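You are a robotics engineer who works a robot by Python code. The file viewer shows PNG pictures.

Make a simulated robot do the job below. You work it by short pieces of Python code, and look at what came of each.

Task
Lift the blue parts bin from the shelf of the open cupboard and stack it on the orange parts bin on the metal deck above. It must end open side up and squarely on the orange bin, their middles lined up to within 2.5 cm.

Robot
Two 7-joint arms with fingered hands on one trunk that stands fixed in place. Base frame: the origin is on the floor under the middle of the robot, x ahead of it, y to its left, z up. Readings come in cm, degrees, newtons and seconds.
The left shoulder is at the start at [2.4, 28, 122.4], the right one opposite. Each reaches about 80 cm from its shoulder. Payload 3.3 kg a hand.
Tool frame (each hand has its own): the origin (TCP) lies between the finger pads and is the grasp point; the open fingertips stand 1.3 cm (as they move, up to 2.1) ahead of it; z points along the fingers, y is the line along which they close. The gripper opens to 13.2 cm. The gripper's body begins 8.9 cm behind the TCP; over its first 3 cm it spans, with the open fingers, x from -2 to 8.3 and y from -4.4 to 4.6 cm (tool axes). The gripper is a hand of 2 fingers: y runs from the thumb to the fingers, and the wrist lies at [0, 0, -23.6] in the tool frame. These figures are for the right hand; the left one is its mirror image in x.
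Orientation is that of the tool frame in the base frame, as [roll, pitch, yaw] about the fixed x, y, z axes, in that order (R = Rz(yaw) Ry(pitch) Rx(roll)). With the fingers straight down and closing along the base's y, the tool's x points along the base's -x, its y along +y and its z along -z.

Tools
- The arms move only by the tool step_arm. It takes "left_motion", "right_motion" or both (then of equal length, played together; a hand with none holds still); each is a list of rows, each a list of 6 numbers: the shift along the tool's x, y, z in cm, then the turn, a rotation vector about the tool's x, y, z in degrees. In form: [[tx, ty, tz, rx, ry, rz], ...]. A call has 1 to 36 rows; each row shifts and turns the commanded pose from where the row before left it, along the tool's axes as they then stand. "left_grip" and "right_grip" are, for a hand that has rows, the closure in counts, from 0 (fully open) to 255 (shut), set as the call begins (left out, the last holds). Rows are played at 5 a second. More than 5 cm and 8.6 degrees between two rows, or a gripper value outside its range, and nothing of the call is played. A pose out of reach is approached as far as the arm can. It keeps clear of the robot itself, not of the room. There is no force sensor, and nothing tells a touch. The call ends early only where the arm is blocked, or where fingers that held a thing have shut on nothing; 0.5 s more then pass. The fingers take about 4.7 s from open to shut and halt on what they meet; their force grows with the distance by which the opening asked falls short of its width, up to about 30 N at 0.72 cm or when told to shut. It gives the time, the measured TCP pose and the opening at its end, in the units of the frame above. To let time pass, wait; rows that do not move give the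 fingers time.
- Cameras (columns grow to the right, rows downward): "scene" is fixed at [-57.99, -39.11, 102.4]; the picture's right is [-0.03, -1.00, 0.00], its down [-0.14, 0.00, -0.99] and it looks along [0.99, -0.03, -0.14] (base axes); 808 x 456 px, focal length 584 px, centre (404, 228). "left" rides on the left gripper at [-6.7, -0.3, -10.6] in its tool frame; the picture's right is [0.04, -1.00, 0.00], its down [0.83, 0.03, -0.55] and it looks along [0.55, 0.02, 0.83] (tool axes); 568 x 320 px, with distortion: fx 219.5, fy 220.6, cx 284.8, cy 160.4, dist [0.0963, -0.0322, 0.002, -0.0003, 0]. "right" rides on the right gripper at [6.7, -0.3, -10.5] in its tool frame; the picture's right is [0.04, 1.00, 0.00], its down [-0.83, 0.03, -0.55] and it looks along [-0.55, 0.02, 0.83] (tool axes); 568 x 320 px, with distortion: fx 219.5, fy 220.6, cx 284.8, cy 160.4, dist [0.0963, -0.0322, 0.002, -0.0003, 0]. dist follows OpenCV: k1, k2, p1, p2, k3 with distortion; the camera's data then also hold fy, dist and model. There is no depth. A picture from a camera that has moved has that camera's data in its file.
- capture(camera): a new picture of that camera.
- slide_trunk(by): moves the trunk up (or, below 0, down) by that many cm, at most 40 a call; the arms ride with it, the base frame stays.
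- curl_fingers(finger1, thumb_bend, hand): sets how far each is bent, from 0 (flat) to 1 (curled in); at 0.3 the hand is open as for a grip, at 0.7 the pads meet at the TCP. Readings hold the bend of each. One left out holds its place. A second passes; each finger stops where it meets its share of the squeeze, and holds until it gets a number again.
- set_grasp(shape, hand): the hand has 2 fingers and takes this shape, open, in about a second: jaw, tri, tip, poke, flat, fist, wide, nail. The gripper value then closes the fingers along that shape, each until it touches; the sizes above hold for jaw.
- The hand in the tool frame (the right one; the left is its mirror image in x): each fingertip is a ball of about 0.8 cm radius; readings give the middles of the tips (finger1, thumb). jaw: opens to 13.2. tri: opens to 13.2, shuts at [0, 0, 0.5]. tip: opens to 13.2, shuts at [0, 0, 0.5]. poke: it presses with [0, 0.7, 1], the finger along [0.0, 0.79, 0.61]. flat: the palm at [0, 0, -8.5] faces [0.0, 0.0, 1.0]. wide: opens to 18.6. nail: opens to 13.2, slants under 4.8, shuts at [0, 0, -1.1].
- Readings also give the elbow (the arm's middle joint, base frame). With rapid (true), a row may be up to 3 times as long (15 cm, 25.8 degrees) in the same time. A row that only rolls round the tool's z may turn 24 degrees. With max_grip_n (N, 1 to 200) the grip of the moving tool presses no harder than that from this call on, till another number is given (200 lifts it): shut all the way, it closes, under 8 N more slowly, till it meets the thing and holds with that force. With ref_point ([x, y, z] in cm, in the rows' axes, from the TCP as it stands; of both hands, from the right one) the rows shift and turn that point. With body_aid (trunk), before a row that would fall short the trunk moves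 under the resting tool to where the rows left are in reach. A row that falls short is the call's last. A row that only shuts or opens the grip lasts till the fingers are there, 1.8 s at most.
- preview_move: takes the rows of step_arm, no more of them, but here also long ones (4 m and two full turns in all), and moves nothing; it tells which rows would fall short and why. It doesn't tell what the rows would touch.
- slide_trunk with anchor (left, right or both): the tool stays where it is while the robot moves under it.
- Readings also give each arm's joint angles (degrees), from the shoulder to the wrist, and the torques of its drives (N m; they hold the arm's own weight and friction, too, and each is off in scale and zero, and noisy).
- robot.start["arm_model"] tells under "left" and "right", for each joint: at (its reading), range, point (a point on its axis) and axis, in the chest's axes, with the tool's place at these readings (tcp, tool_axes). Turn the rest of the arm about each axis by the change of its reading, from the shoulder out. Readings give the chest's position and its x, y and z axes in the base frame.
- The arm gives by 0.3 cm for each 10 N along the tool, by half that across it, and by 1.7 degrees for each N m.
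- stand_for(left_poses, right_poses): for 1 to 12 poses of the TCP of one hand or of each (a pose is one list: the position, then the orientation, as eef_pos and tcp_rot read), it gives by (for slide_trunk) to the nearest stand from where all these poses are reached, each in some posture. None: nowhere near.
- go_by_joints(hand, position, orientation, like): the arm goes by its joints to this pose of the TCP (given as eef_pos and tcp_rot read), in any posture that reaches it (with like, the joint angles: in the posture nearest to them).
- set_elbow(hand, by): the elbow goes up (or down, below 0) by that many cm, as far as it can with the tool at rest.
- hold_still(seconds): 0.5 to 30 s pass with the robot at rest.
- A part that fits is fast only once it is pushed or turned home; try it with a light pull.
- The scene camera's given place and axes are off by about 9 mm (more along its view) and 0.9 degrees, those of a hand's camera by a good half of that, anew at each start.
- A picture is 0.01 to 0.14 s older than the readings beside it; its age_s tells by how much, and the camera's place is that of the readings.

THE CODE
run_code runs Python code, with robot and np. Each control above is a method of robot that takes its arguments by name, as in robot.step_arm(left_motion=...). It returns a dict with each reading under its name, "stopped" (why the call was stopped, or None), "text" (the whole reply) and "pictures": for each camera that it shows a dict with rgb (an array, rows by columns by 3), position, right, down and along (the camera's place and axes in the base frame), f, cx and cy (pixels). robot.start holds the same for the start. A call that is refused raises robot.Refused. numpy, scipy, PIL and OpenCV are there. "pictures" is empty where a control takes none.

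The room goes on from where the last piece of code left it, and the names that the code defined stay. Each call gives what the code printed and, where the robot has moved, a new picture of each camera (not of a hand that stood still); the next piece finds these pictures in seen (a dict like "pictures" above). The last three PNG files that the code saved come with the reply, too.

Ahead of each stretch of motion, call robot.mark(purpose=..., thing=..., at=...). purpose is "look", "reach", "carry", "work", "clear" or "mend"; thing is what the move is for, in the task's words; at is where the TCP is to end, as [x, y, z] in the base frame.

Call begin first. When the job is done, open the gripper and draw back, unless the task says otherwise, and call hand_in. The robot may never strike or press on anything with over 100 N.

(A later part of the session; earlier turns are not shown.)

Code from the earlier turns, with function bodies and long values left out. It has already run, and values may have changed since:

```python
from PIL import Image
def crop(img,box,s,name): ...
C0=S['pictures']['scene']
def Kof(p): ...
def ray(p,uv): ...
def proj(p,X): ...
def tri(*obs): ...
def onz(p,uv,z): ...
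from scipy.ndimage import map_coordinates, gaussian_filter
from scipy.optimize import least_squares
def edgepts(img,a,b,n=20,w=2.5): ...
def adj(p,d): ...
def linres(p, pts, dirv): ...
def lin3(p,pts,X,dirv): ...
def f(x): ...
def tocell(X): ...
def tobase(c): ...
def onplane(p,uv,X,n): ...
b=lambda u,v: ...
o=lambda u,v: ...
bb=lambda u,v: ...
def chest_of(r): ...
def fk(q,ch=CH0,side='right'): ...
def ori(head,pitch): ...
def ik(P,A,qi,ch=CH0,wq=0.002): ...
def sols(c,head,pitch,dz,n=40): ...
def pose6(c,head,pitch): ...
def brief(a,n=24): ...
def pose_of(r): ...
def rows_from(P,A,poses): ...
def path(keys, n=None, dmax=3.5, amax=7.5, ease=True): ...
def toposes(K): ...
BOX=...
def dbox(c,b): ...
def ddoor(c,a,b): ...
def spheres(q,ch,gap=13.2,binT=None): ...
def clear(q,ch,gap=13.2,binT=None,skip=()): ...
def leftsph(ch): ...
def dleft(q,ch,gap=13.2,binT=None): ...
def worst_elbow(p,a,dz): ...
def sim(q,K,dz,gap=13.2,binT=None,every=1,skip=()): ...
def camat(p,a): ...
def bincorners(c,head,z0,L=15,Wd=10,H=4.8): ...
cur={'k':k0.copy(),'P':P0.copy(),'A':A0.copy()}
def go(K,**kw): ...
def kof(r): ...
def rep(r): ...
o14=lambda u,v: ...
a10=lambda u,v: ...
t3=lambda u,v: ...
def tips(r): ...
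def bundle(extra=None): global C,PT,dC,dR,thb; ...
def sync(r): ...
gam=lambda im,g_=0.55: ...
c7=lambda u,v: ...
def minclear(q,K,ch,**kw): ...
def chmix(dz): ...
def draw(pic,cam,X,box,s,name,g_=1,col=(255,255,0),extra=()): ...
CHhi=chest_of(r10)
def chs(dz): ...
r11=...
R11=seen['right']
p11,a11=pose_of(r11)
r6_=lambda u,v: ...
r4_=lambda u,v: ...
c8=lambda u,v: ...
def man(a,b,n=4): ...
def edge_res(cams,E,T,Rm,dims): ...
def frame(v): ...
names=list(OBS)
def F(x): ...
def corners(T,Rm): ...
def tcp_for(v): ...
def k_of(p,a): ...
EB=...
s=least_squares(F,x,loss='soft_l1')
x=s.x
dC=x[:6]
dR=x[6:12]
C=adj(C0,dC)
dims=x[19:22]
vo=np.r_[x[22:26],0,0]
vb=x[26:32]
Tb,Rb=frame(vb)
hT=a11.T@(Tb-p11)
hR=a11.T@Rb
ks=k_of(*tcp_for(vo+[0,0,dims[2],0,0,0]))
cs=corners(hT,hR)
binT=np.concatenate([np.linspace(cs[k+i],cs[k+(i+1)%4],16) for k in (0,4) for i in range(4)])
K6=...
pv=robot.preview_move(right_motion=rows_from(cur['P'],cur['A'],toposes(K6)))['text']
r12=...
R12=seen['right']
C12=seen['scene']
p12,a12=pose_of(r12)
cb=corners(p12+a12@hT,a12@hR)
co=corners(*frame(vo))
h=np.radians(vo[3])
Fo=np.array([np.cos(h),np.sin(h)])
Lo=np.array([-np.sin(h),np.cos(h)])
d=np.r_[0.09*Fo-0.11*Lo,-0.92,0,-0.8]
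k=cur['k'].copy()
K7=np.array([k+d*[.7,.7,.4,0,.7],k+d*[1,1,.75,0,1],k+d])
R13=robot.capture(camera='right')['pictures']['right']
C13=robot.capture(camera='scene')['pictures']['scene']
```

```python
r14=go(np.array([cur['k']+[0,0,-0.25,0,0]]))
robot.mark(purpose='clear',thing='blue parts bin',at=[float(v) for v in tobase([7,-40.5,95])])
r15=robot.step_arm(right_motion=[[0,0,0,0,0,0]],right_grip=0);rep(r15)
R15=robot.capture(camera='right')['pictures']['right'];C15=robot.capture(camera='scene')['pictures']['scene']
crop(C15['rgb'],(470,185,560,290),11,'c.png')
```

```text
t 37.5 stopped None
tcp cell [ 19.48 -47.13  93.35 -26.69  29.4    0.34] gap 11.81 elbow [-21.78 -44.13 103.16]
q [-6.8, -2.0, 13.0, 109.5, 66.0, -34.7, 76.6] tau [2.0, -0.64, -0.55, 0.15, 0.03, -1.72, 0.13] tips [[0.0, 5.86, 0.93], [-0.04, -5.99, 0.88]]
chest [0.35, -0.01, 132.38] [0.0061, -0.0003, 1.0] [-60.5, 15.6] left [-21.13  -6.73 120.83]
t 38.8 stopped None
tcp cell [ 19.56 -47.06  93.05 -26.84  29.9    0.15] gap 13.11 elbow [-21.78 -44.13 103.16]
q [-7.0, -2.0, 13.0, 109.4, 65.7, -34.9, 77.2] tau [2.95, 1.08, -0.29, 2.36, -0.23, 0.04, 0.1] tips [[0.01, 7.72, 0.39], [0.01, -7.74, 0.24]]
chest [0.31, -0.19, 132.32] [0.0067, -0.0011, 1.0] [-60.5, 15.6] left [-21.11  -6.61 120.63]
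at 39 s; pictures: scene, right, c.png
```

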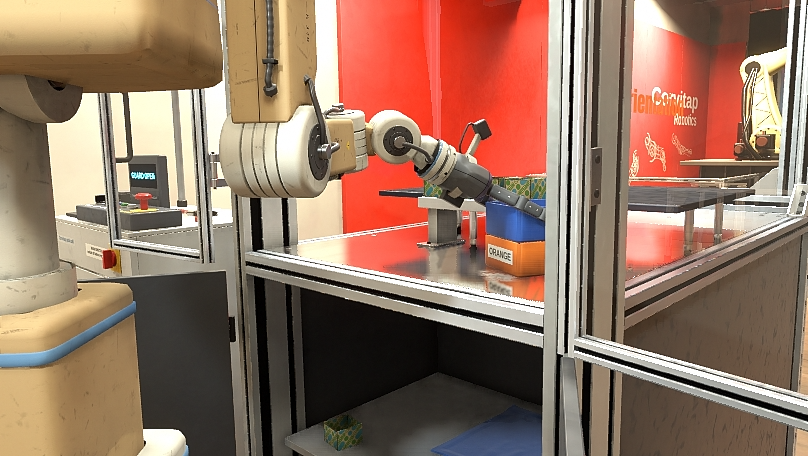

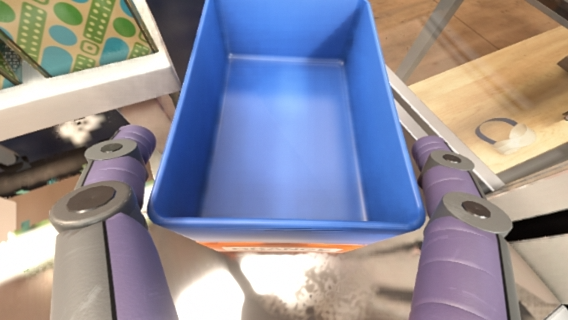

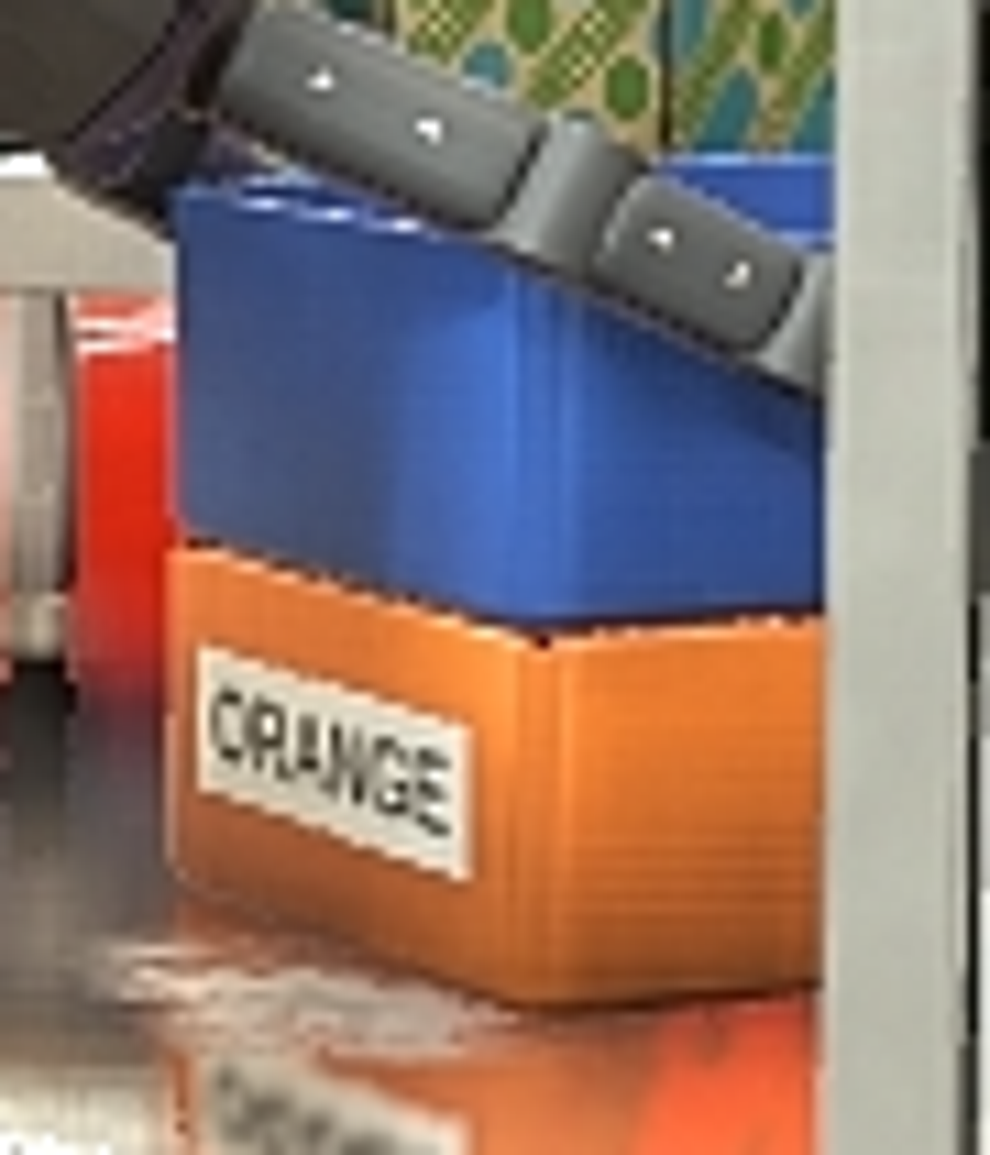

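```python
k=cur['k'].copy()
def back(s_,dz,dh=0,lat=0): return k+np.r_[-s_*Fo+lat*Lo,dz,dh,0]
cands=[[k,back(7,1.2),back(15,2.0)],[k,back(7,.8),back(15,1.0)],[k,back(7,.8),back(15,1.0,10)],[k,back(7,.3),back(14,.3,15,-1)]]
for c in cands:
    K8=path(c,dmax=3,amax=6)
    pv=robot.preview_move(right_motion=rows_from(cur['P'],cur['A'],toposes(K8)))['text'];print(pv)
    mc=minclear(np.array(r15['right_joint angles']),K8,CHhi,gap=13.8);print(mc)
    if pv.startswith('every') and mc>2:
        robot.mark(purpose='clear',thing='blue parts bin',at=[float(v) for v in tobase(K8[-1][:3])])
        r16=go(K8);break
R16=robot.capture(camera='right')['pictures']['right'];C16=robot.capture(camera='scene')['pictures']['scene']
crop(C16['rgb'],(470,185,560,290),9,'c.png')
draw(R16,adj(R16,dR),corners(*frame(vo+[0,0,dims[2]+.15,0,0,0])),(130,0,440,200),5,'a.png',extra=[(corners(*frame(vo)),(0,255,255))])
```

```text
right hand would fall short: row 5, 6, 7 (row 5: the arm would meet the robot's body; short by 2.0 cm and 0.0 degrees; the last pose is in reach with the trunk moved by 15.0 cm; with body_aid the robot looks for a place from which the rows are in reach)
right fingertips at the last pose, as now bent (base frame): [[16.3, -47.2, 94.9], [31.0, -42.3, 94.9]]
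2.9
right hand would fall short: row 5, 6, 7 (row 5: the arm would meet the robot's body; short by 1.0 cm and 0.0 degrees; the last pose is in reach with the trunk moved by 10.0 cm; with body_aid the robot looks for a place from which the rows are in reach)
right fingertips at the last pose, as now bent (base frame): [[16.3, -47.2, 93.9], [31.0, -42.4, 93.9]]
2.9
every row is in reach
right fingertips at the last pose, as now bent (base frame): [[16.9, -48.4, 93.9], [30.5, -41.1, 93.9]]
2.9
t 40.9 stopped None
tcp cell [  6.04 -40.3   94.01 -17.18  29.7   -0.  ] gap 13.11 elbow [-31.84 -47.54 105.54]
q [-26.6, -8.9, -15.2, 127.3, 77.9, -18.6, 72.3] tau [0.69, -1.69, -1.03, 3.42, -0.47, 0.59, 0.02] tips [[0.05, 7.47, 0.46], [0.02, -7.4, 0.33]]
chest [0.27, -0.16, 132.31] [0.0064, -0.0009, 1.0] [-60.5, 15.6] left [-21.12  -6.59 120.63]
at 41 s; pictures: scene, right, c.png, a.png
```

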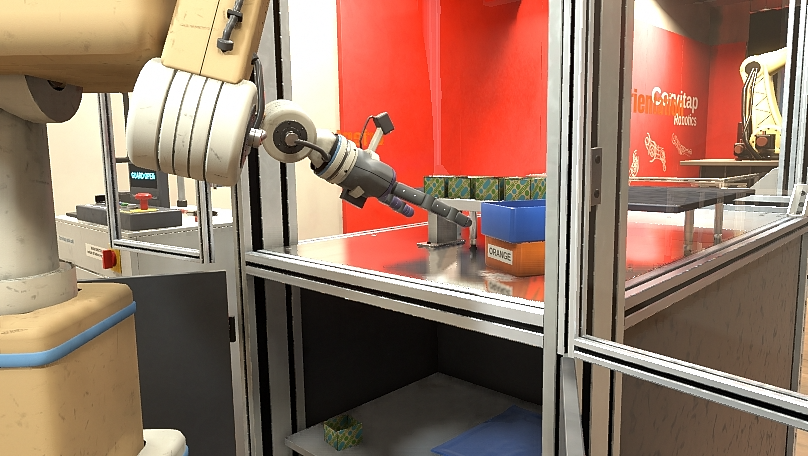

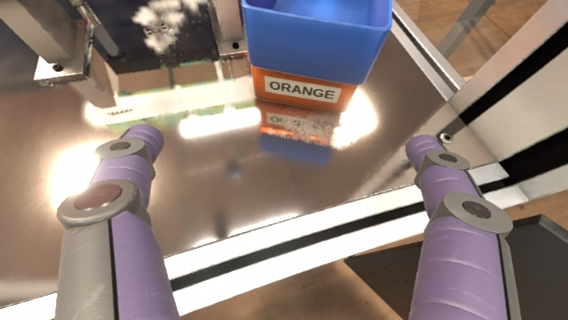

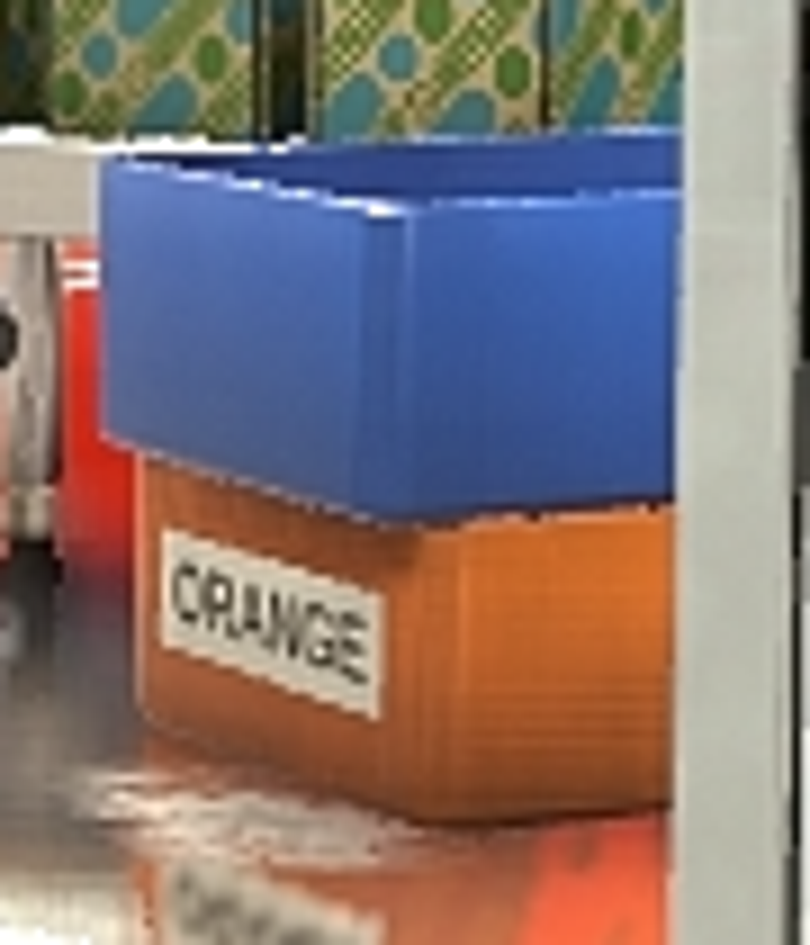

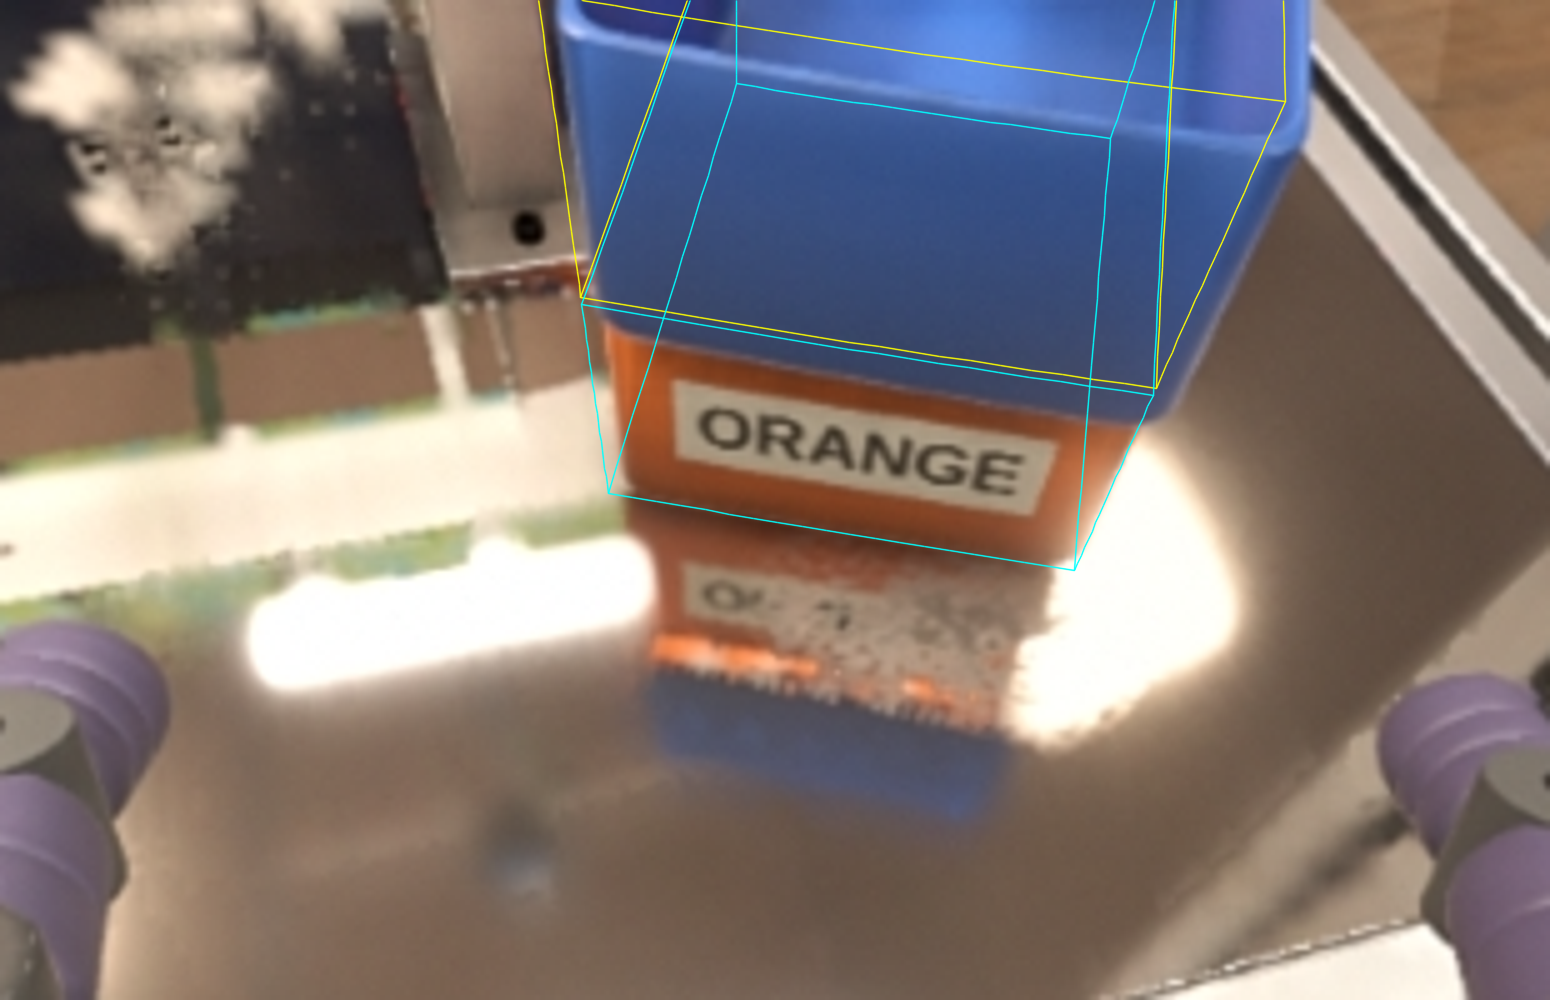

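```python
R16=seen['right'];C16b=seen['scene']
c9=lambda u,v:(470+u/9,185+v/9);r5_=lambda u,v:(130+u/5,v/5)
lab=[r5_(672,380),r5_(1057,442),r5_(1035,515),r5_(676,457)]
# register the hand camera on the orange label
Rc=adj(R16,dR)
g_=least_squares(lambda d:np.r_[((proj(adj(Rc,d),[PT['lTL'],PT['lTR'],PT['lBR'],PT['lBL']]*np.ones(1))-lab)/.4).ravel(),d/.15],np.zeros(6))
Xn=dict(zip(names,x[32:].reshape(-1,3)))
g_=least_squares(lambda d:np.r_[((proj(adj(Rc,d),[Xn[n] for n in('lTL','lTR','lBR','lBL')])-lab)/.4).ravel(),d/.15],np.zeros(6));print(g_.x)
cams={'C':C,'R':adj(Rc,g_.x)}
E=[('C','F',1,.12,man(c9(130,163),c9(370,208),3),.4),('C','R',1,.12,man(c9(420,207),c9(670,192),3),.4),('C','L',1,.1,man(c9(310,143),c9(670,130),3),.5),
('C','F',0,0,man(c9(120,447),c9(370,522),3),.5),('C','R',0,0,man(c9(420,523),c9(660,503),3),.6),
('R','F',1,.12,man(r5_(620,35),r5_(1240,143),2),.6),('R','F',0,0,man(r5_(650,338),r5_(1110,420),2),.6),('R','R',1,0,man(r5_(1311,10),r5_(1311,100),2),.6),('R','L',1,0,np.array([r5_(557,3)]),.8)]
def G(v):
    T,Rm=frame(v);o_,vv=ray(C,c9(102,300));n=np.cross(vv,Rm[:,2]);n/=np.linalg.norm(n)
    return np.concatenate(edge_res(cams,E,T,Rm,dims)+[[(abs((T+Rm@[-(dims[0]/2-.6),(dims[1]/2-.6),2]-o_)@n)-.6)/.05]])
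s2=least_squares(G,vo+[0,0,dims[2],0,0,0]);v=s2.x;d=v-vo
print('long',d[:2]@Fo,'lat',d[:2]@Lo,'dz',d[2],'turn,pitch,roll',d[3:],s2.cost)
print('change between last two scene pictures',np.abs(gaussian_filter(C16b['rgb'].astype(float)-C16['rgb'],(1,1,0)))[190:280,470:545].max())
draw(R16,cams['R'],corners(*frame(v)),(130,0,440,200),5,'a.png',extra=[(corners(*frame(vo)),(0,255,255))])
a_=np.concatenate([gam(C0['rgb'],.7)[160:456,270:570],gam(C16b['rgb'],.7)[160:456,270:570]],1);Image.fromarray(a_).resize((1800,888),Image.BICUBIC).save('c.png')
```

```text
[-0.06  0.03 -0.17 -0.03 -0.02 -0.03]
long -0.8974551040054496 lat -0.47816675188092833 dz 4.98253978426105 turn,pitch,roll [-1.67 -0.26  0.06] 4.264491980181109
change between last two scene pictures 1.8392052410187754
at 41 s; pictures: a.png, c.png
```

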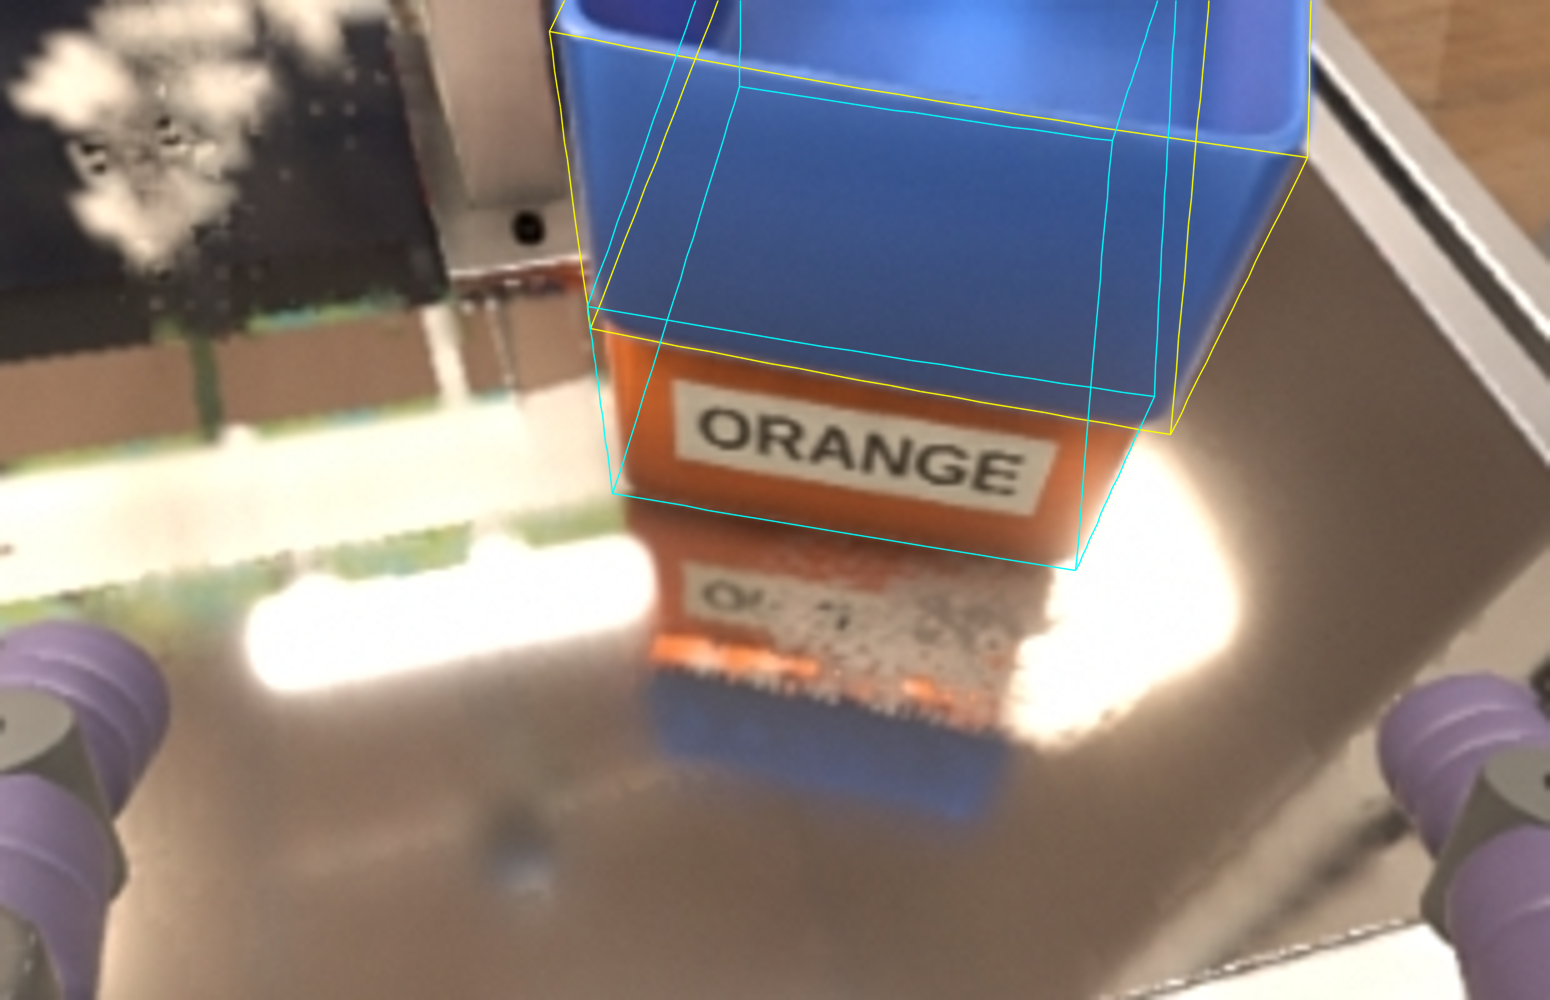

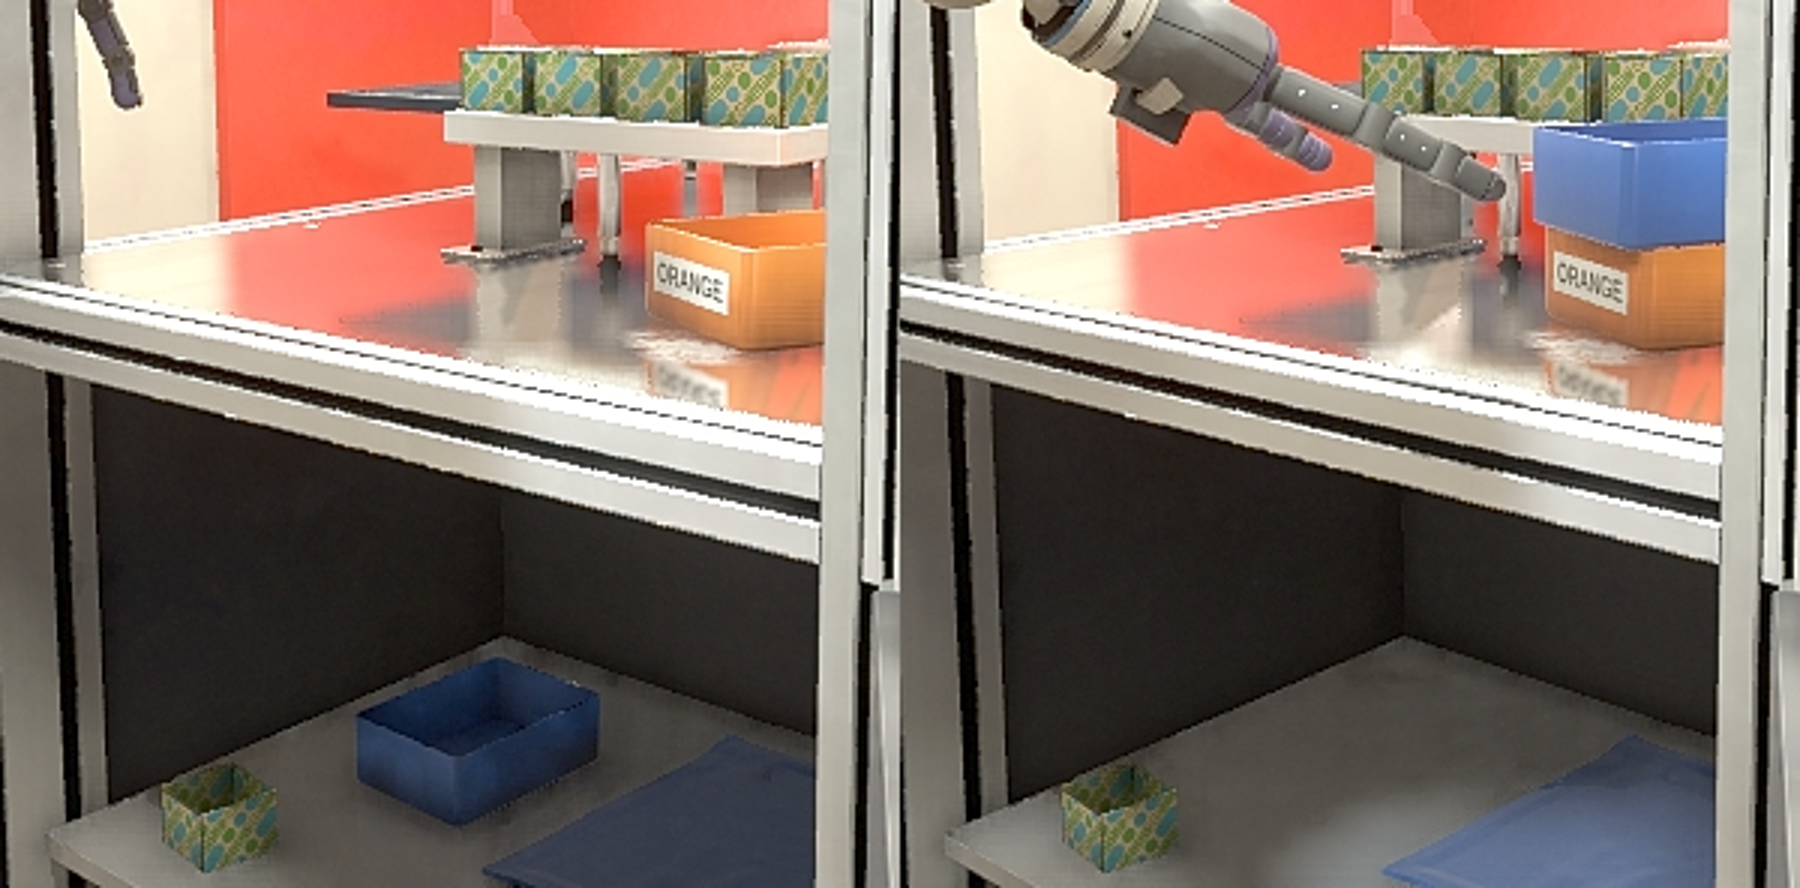

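```python
robot.hold_still(seconds=3)
R17=robot.capture(camera='right')['pictures']['right'];C17=robot.capture(camera='scene')['pictures']['scene']
print(np.abs(gaussian_filter(C17['rgb'].astype(float)-C16b['rgb'],(1,1,0)))[195:280,478:545].max(),np.abs(gaussian_filter(R17['rgb'].astype(float)-R16['rgb'],(1,1,0)))[0:110,235:400].max())
a_=np.concatenate([C16b['rgb'][185:290,470:560],C17['rgb'][185:290,470:560]],1);Image.fromarray(a_).resize((1440,840),Image.BICUBIC).save('c.png')
```

```text
1.7639394139999767 30.610171346446208
at 44 s; pictures: scene, c.png
```

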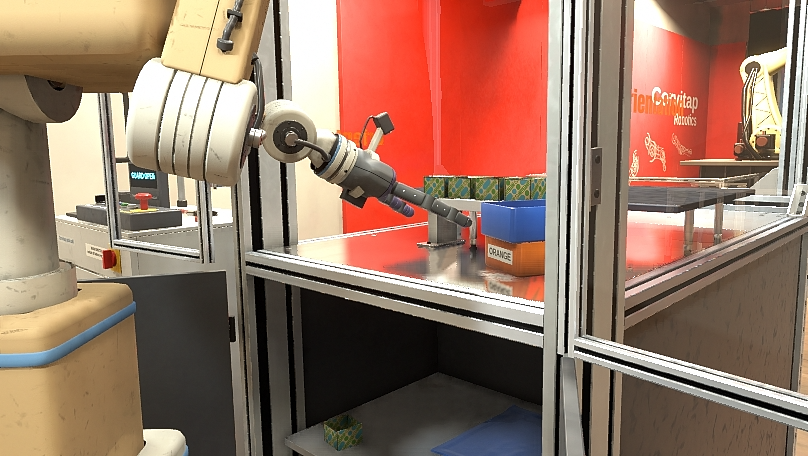

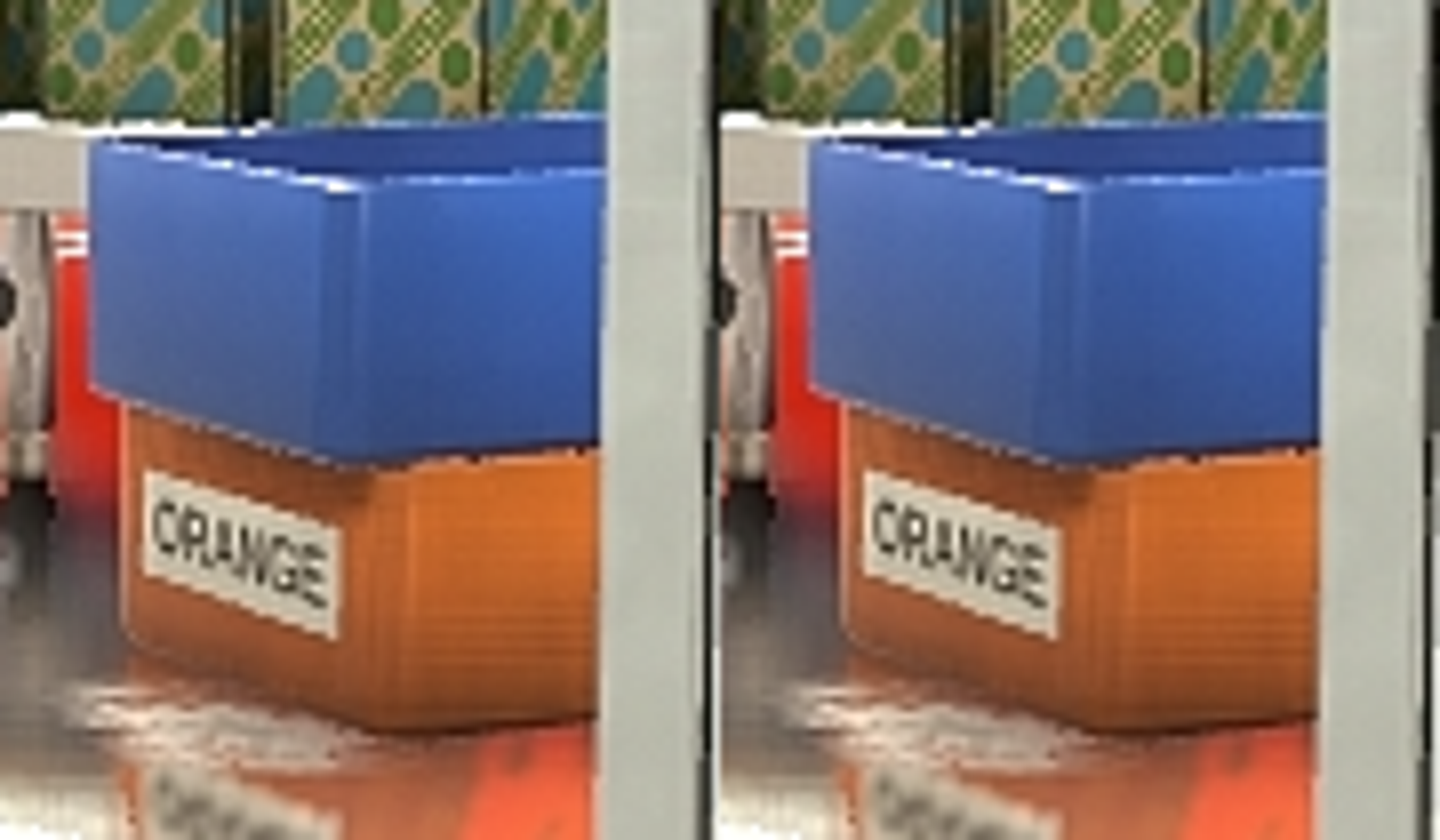

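Request:
hand_in()

```text
Handed in.
```

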